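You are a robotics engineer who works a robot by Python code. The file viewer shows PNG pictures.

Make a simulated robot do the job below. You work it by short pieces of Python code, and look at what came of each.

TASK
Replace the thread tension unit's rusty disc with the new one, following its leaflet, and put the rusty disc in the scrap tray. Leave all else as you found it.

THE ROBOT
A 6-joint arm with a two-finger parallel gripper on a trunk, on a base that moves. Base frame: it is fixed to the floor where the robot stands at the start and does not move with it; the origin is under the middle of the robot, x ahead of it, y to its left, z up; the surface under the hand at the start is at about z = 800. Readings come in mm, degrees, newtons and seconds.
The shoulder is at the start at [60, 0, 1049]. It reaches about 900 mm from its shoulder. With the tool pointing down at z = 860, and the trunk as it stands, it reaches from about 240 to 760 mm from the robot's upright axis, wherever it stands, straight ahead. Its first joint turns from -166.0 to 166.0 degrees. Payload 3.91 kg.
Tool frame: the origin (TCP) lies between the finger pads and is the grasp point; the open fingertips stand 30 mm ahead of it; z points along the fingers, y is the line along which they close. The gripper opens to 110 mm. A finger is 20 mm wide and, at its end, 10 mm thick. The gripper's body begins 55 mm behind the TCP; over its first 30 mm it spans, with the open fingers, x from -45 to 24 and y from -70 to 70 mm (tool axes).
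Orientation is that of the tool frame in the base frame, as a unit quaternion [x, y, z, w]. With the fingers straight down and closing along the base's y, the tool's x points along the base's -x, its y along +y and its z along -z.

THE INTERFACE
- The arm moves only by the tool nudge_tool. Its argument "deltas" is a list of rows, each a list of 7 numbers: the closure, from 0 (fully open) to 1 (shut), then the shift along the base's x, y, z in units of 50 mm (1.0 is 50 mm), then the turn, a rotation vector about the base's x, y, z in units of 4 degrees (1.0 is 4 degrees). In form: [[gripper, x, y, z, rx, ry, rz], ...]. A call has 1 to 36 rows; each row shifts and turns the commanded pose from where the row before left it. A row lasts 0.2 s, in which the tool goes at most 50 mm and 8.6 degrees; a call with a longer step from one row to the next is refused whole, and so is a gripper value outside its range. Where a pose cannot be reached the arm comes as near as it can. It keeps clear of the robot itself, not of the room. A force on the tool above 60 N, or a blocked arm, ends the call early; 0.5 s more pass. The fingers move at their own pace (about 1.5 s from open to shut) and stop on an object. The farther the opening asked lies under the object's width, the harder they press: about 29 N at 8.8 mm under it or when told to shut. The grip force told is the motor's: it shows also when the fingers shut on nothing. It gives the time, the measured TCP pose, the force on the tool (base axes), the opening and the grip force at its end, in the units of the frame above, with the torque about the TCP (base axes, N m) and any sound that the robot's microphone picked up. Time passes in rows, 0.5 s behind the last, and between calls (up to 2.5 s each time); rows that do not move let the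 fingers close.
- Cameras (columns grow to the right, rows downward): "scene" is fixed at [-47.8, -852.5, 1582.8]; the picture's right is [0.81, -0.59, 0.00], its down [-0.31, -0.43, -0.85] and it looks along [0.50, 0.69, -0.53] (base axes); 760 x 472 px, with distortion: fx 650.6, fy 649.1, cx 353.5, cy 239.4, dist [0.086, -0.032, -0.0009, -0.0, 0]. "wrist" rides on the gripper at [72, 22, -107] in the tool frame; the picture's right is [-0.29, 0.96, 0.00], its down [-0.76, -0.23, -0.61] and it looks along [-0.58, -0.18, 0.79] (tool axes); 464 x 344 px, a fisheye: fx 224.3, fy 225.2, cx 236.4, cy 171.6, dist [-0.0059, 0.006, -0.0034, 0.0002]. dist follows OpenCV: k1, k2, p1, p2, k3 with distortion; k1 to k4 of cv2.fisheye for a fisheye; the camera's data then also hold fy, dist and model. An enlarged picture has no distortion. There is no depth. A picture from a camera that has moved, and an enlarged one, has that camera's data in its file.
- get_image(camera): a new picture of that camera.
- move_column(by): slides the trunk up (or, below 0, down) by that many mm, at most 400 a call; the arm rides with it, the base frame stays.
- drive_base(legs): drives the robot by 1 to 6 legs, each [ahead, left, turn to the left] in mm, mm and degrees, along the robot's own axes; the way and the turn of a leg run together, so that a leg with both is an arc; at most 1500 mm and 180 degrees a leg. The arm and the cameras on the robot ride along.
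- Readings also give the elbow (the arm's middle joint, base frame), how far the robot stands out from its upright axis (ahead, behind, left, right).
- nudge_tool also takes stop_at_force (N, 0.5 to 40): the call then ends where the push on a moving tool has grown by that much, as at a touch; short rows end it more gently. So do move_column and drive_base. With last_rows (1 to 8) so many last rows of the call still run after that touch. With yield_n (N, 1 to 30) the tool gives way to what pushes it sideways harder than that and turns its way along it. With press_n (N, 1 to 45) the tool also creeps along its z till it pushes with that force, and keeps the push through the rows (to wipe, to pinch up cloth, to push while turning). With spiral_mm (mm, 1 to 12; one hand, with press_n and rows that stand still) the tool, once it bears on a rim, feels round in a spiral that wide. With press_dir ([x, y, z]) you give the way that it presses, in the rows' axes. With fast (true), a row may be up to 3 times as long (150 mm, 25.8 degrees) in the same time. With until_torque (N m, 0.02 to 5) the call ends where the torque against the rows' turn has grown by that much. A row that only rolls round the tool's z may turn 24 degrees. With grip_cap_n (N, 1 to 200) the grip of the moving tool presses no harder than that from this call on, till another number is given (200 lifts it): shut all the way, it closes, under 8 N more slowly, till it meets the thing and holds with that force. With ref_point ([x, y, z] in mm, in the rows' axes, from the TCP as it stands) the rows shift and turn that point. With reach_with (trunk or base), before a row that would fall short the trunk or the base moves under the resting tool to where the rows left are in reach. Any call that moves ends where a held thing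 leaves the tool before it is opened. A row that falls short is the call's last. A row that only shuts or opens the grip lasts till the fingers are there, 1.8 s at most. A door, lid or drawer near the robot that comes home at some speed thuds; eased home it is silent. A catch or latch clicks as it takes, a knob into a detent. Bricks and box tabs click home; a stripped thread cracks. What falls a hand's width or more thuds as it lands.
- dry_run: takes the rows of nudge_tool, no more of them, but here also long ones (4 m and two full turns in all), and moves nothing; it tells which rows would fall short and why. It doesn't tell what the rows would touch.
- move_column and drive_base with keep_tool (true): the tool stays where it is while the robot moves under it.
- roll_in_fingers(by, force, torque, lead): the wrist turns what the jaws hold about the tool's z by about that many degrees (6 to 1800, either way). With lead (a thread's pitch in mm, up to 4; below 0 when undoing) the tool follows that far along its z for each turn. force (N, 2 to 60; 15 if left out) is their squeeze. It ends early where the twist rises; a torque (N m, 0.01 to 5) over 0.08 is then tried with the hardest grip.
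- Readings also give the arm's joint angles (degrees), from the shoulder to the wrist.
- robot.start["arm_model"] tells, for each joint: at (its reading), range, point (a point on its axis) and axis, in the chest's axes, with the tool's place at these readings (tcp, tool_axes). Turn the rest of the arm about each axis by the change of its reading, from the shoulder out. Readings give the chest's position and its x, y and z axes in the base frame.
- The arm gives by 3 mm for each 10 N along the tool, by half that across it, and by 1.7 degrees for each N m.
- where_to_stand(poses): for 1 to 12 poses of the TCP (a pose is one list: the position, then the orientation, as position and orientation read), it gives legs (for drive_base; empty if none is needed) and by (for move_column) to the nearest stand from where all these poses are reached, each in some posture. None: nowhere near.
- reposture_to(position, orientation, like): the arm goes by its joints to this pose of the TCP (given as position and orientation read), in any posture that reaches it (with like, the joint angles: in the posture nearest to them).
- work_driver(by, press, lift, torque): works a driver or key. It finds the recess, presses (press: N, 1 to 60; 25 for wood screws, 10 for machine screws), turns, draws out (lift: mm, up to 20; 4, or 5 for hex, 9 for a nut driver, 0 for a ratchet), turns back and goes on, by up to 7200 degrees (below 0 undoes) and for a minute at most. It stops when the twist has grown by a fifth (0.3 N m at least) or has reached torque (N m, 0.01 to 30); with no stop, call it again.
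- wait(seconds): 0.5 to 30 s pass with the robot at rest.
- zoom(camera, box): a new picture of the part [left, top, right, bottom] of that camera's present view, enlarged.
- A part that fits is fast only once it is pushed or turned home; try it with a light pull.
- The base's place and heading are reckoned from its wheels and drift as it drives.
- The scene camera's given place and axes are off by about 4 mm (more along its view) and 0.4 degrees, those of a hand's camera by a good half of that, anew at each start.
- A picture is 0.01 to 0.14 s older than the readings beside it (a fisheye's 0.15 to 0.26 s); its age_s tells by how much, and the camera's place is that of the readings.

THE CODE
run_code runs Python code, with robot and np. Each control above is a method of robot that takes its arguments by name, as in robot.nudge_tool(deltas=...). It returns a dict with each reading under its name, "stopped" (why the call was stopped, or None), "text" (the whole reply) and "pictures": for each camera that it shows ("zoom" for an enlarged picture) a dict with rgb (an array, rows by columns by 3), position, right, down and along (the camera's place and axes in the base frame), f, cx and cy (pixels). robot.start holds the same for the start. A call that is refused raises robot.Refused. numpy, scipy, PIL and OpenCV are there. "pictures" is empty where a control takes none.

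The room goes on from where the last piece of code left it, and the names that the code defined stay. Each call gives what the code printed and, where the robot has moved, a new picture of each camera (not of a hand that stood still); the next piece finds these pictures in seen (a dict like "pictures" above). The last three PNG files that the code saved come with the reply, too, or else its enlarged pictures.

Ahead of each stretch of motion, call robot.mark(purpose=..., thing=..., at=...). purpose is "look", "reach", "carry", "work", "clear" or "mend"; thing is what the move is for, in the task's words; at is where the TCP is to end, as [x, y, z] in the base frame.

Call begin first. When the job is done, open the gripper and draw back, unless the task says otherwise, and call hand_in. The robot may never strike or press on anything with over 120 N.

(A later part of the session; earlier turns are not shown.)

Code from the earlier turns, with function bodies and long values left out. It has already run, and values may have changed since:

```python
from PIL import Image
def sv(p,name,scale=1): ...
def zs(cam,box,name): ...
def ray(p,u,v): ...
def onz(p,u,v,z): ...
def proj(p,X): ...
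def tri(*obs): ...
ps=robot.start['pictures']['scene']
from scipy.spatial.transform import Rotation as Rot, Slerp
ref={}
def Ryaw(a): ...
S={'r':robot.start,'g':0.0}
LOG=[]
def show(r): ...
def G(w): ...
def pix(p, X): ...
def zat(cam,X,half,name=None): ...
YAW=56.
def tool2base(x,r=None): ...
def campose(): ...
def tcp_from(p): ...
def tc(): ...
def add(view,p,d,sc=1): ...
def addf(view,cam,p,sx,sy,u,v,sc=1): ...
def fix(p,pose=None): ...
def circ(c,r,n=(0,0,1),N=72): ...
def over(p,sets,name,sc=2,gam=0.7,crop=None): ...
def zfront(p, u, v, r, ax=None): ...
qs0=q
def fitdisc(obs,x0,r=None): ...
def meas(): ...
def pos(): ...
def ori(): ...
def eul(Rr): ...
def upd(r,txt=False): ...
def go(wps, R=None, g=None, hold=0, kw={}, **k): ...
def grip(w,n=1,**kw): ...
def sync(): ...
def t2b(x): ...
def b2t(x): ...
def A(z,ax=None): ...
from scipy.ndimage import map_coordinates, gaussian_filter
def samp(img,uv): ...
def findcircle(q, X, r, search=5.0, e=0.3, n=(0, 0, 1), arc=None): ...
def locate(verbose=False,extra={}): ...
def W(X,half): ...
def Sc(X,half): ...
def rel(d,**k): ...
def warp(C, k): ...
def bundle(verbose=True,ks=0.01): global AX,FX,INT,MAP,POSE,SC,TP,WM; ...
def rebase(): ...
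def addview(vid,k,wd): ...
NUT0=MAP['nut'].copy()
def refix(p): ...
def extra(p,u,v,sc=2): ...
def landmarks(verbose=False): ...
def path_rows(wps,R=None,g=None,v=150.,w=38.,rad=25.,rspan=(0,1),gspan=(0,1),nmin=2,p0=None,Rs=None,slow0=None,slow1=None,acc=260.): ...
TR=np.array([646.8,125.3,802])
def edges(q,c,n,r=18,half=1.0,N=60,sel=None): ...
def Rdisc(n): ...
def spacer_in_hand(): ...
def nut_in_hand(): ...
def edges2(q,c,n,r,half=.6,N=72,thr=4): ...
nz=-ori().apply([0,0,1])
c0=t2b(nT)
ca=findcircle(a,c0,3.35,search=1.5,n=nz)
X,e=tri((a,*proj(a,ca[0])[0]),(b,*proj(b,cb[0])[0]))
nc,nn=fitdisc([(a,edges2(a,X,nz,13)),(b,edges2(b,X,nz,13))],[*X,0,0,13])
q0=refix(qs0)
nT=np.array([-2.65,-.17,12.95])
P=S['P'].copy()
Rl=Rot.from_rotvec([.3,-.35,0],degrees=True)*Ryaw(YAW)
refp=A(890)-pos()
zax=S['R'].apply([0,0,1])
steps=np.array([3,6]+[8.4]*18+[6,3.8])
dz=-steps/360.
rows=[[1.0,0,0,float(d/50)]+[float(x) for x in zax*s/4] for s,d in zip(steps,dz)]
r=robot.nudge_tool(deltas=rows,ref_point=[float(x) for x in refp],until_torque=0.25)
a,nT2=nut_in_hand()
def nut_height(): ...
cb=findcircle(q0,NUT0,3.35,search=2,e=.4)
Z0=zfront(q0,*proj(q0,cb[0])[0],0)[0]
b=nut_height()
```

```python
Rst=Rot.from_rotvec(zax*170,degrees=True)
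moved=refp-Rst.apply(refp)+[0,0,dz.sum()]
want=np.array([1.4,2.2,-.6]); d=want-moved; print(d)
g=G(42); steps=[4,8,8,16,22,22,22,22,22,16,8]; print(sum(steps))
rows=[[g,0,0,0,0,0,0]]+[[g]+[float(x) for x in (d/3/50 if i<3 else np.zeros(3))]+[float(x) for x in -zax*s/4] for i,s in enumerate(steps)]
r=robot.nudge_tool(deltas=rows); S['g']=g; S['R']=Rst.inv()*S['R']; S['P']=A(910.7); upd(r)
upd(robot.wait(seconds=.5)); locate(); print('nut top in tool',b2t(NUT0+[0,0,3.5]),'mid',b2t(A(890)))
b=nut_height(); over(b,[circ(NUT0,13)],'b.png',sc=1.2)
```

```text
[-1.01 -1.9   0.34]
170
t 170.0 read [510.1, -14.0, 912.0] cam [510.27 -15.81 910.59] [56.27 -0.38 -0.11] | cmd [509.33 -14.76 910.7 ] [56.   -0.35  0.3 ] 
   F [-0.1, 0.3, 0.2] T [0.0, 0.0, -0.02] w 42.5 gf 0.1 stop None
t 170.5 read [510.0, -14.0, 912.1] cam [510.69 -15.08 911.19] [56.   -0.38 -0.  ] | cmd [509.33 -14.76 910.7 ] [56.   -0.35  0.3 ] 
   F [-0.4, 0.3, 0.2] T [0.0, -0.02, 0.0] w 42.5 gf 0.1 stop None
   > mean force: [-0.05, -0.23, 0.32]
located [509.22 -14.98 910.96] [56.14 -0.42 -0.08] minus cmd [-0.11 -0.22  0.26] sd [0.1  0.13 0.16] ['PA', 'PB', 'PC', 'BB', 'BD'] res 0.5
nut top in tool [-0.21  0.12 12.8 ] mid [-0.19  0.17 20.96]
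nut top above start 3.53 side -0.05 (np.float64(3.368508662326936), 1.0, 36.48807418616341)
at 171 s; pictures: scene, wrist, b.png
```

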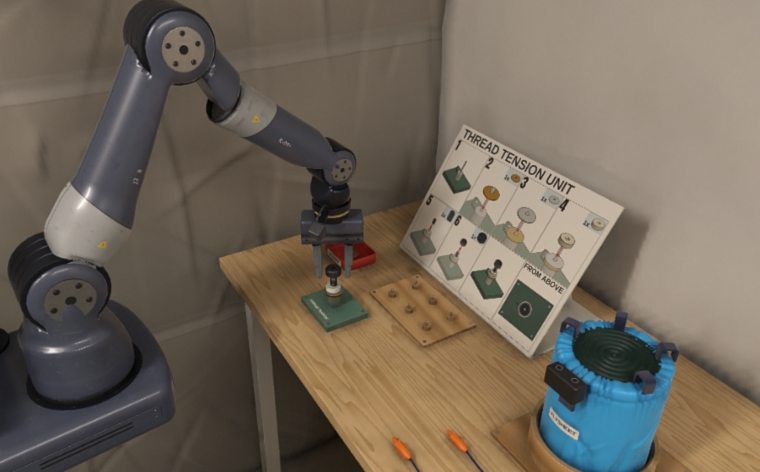

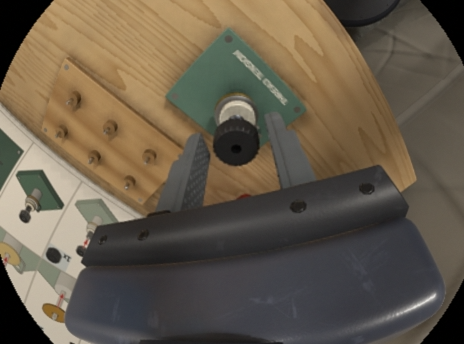

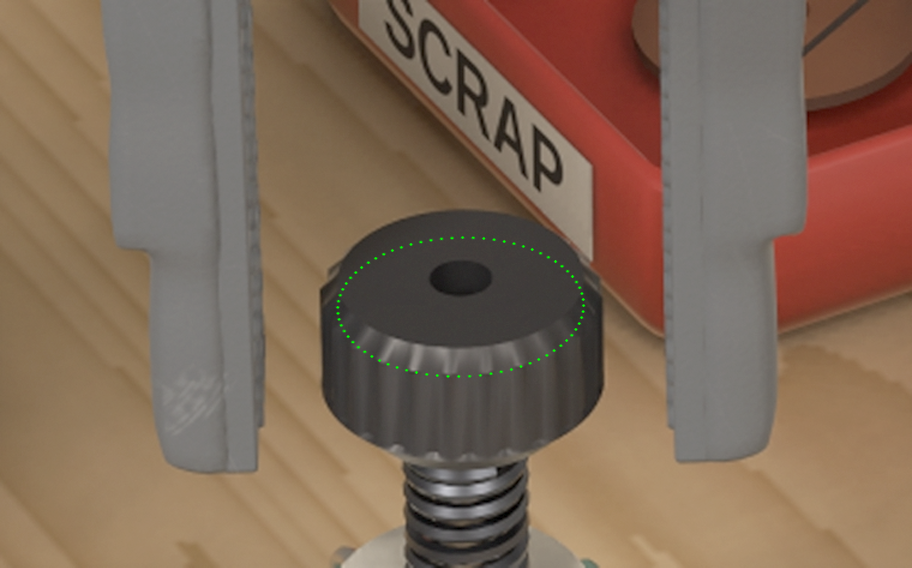

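```python
r=robot.roll_in_fingers(by=1335,force=15,lead=1.0); upd(r)
locate()
b=nut_height(); over(b,[circ(NUT0,13)],'b.png',sc=1.2)
now=robot.zoom(camera='scene',box=[308,260,360,312])['pictures']['zoom']
im=np.hstack([ref['unit']['rgb'][:,230:530],now['rgb'][:,230:530]]); im=(255*(im/255.)**.7).astype(np.uint8)
Image.fromarray(im).resize((1200,946),Image.LANCZOS).save('c.png')
```

```text
t 231.1 read [508.1, -14.3, 910.7] cam [509.52 -14.95 910.38] [ 6.22 -0.24  0.13] | cmd [509.33 -14.76 910.7 ] [56.   -0.35  0.3 ] 
   F [-0.3, -0.7, 0.2] T [0.0, -0.01, -0.02] w 44.7 gf 0.0 stop it turns too hard, or the strokes slip, at about 0.35 N m
   > mean force: [-0.34, 0.83, 0.15]
   > fingers rolled: 1311.0
   > strokes: 11
   > stopped: it turns too hard, or the strokes slip, at about 0.35 N m
located [508.89 -15.36 909.41] [ 6.14 -0.23  0.12] minus cmd [-0.45 -0.6  -1.29] sd [0.14 0.13 0.18] ['PA', 'PB', 'BA', 'BB'] res 0.2
nut top above start -0.03 side -0.02 (np.float64(3.3462349991159064), 0.9791666666666666, 31.186330982546625)
at 231 s; pictures: scene, wrist, b.png, c.png
```

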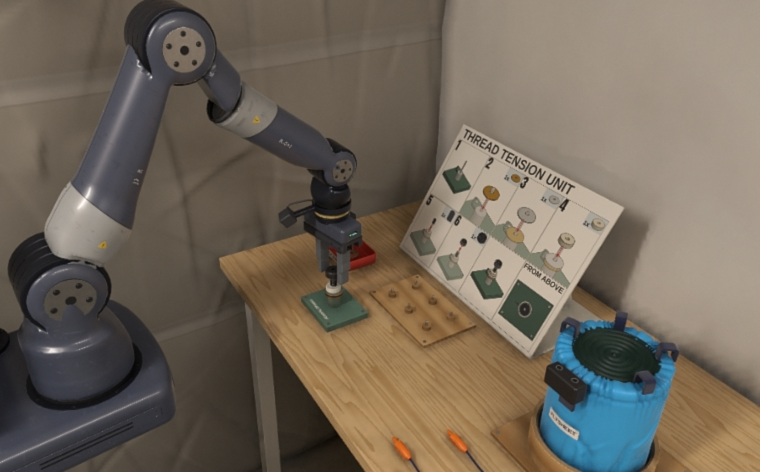

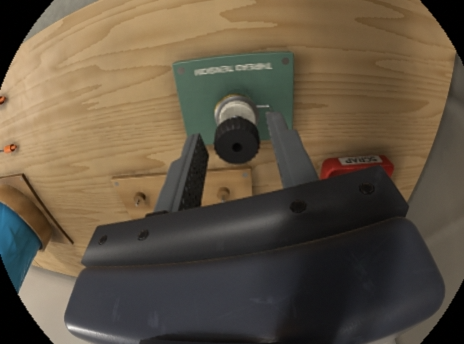

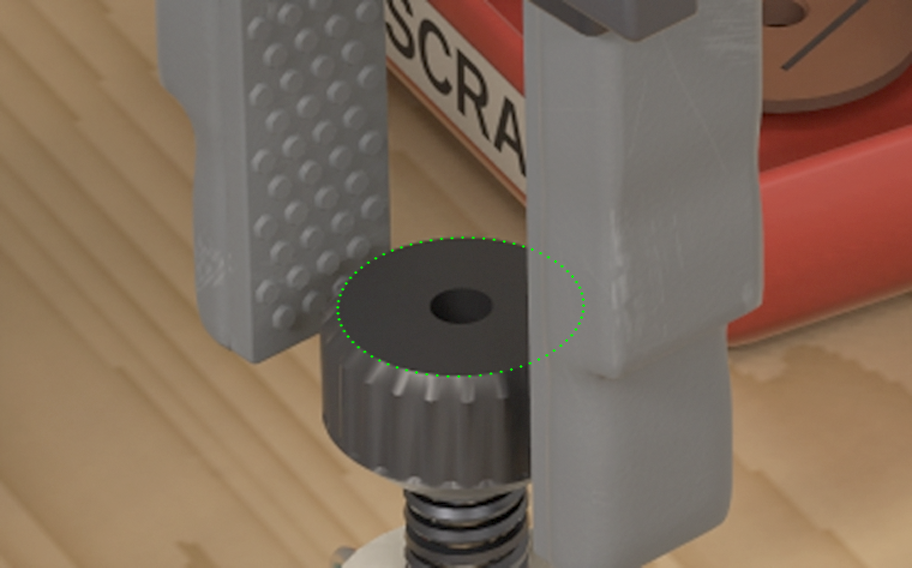

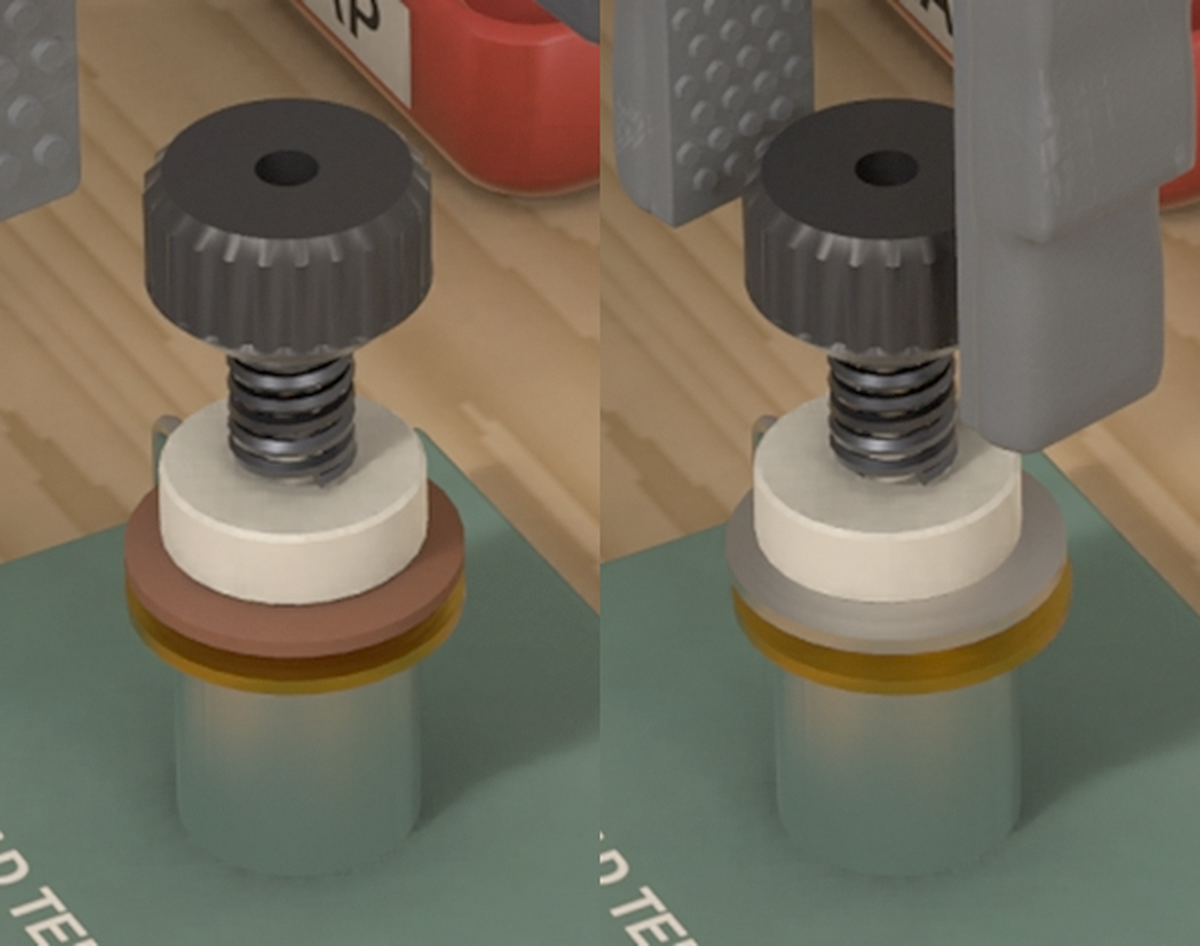

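```python
sync(); S['g']=G(45)
robot.mark(purpose='clear',thing='thread tension unit',at=[470,-30,1040])
go([A(985),[470,-30,1040]],g=0.0,v=150,rad=40,gspan=(0,.6),hold=2)
b=nut_height()
b=Sc(A(858),28); over(b,[],'a.png',sc=1.3,gam=.85)
c=Sc(TR+[0,0,10],30); over(c,[],'b.png',sc=1,gam=.85)
now=robot.get_image(camera='scene')['pictures']['scene']
Image.fromarray(np.vstack([ps['rgb'],now['rgb']])).save('c.png')
print(max(np.linalg.norm(l[0]['wrist_force']) if isinstance(l,tuple) else 0 for l in LOG))
```

```text
t 234.0 read [470.6, -29.9, 1040.8] cam [ 470.84  -30.63 1039.31] [ 6.07 -0.17  0.03] | cmd [ 470.  -30. 1040.] [ 6.14 -0.23  0.12] 
   F [0.3, 0.7, 0.2] T [-0.01, -0.03, 0.01] w 109.8 gf 0.1 stop None
   > mean force: [-0.01, -0.18, -0.01]
nut top above start -0.03 side -0.03 (np.float64(3.3455718900385634), 1.0, 36.042867086975825)
3.116087290176577
at 234 s; pictures: scene, wrist, a.png, b.png, c.png
```

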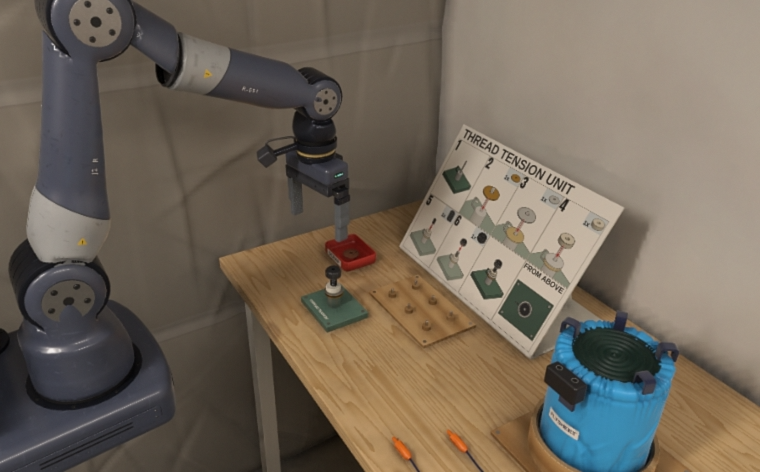

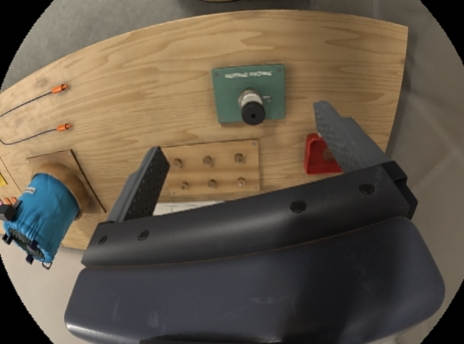

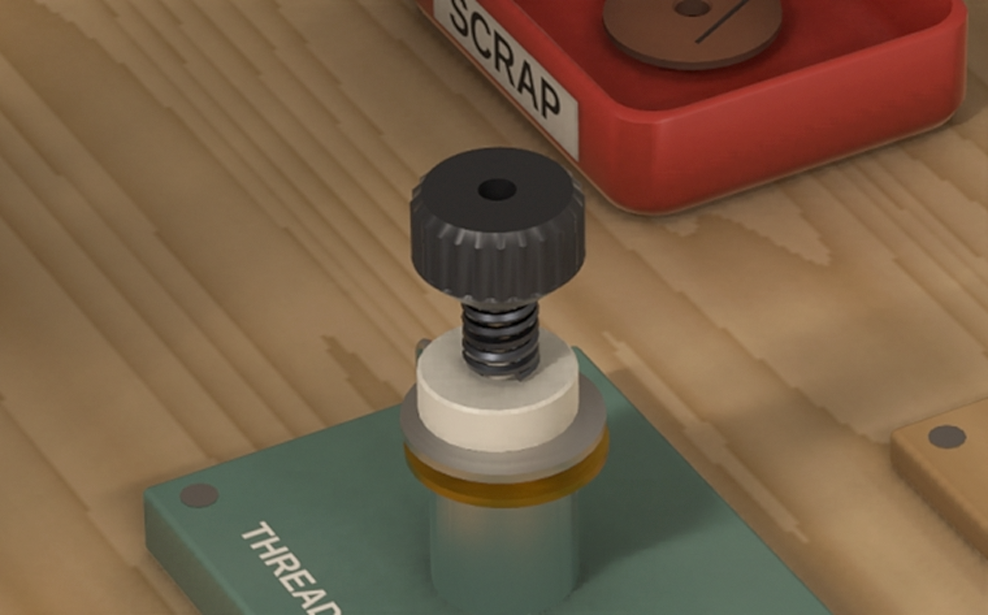

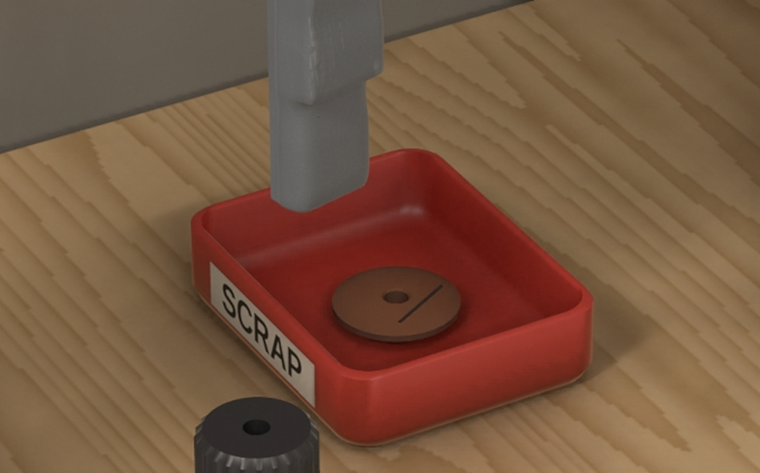

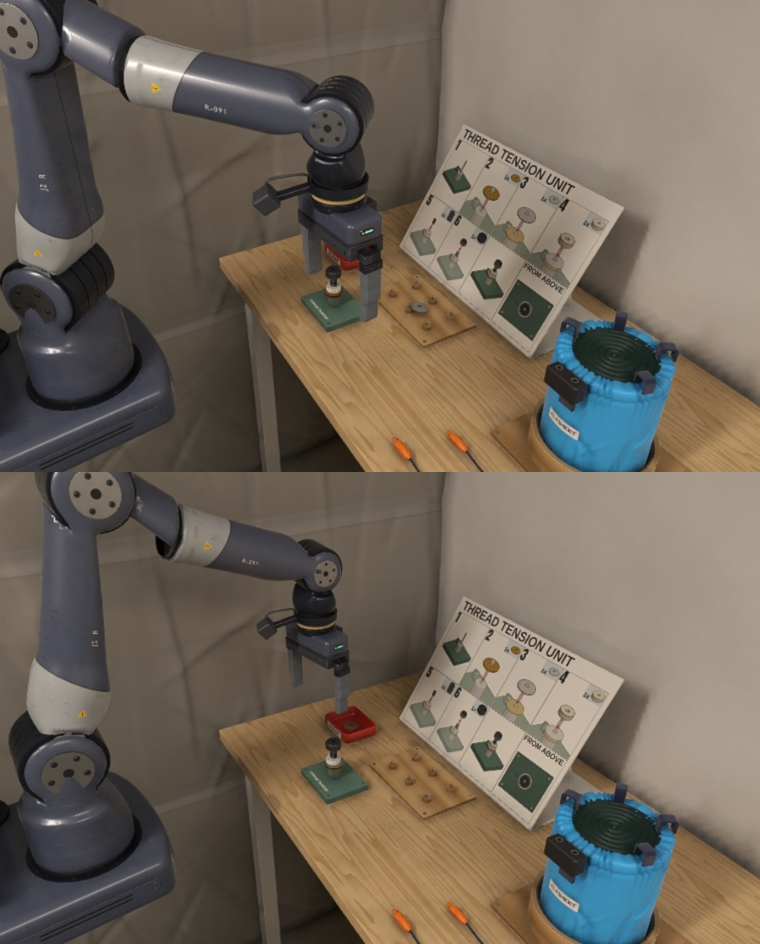

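Request:
hand_in()

```text
Handed in.
```

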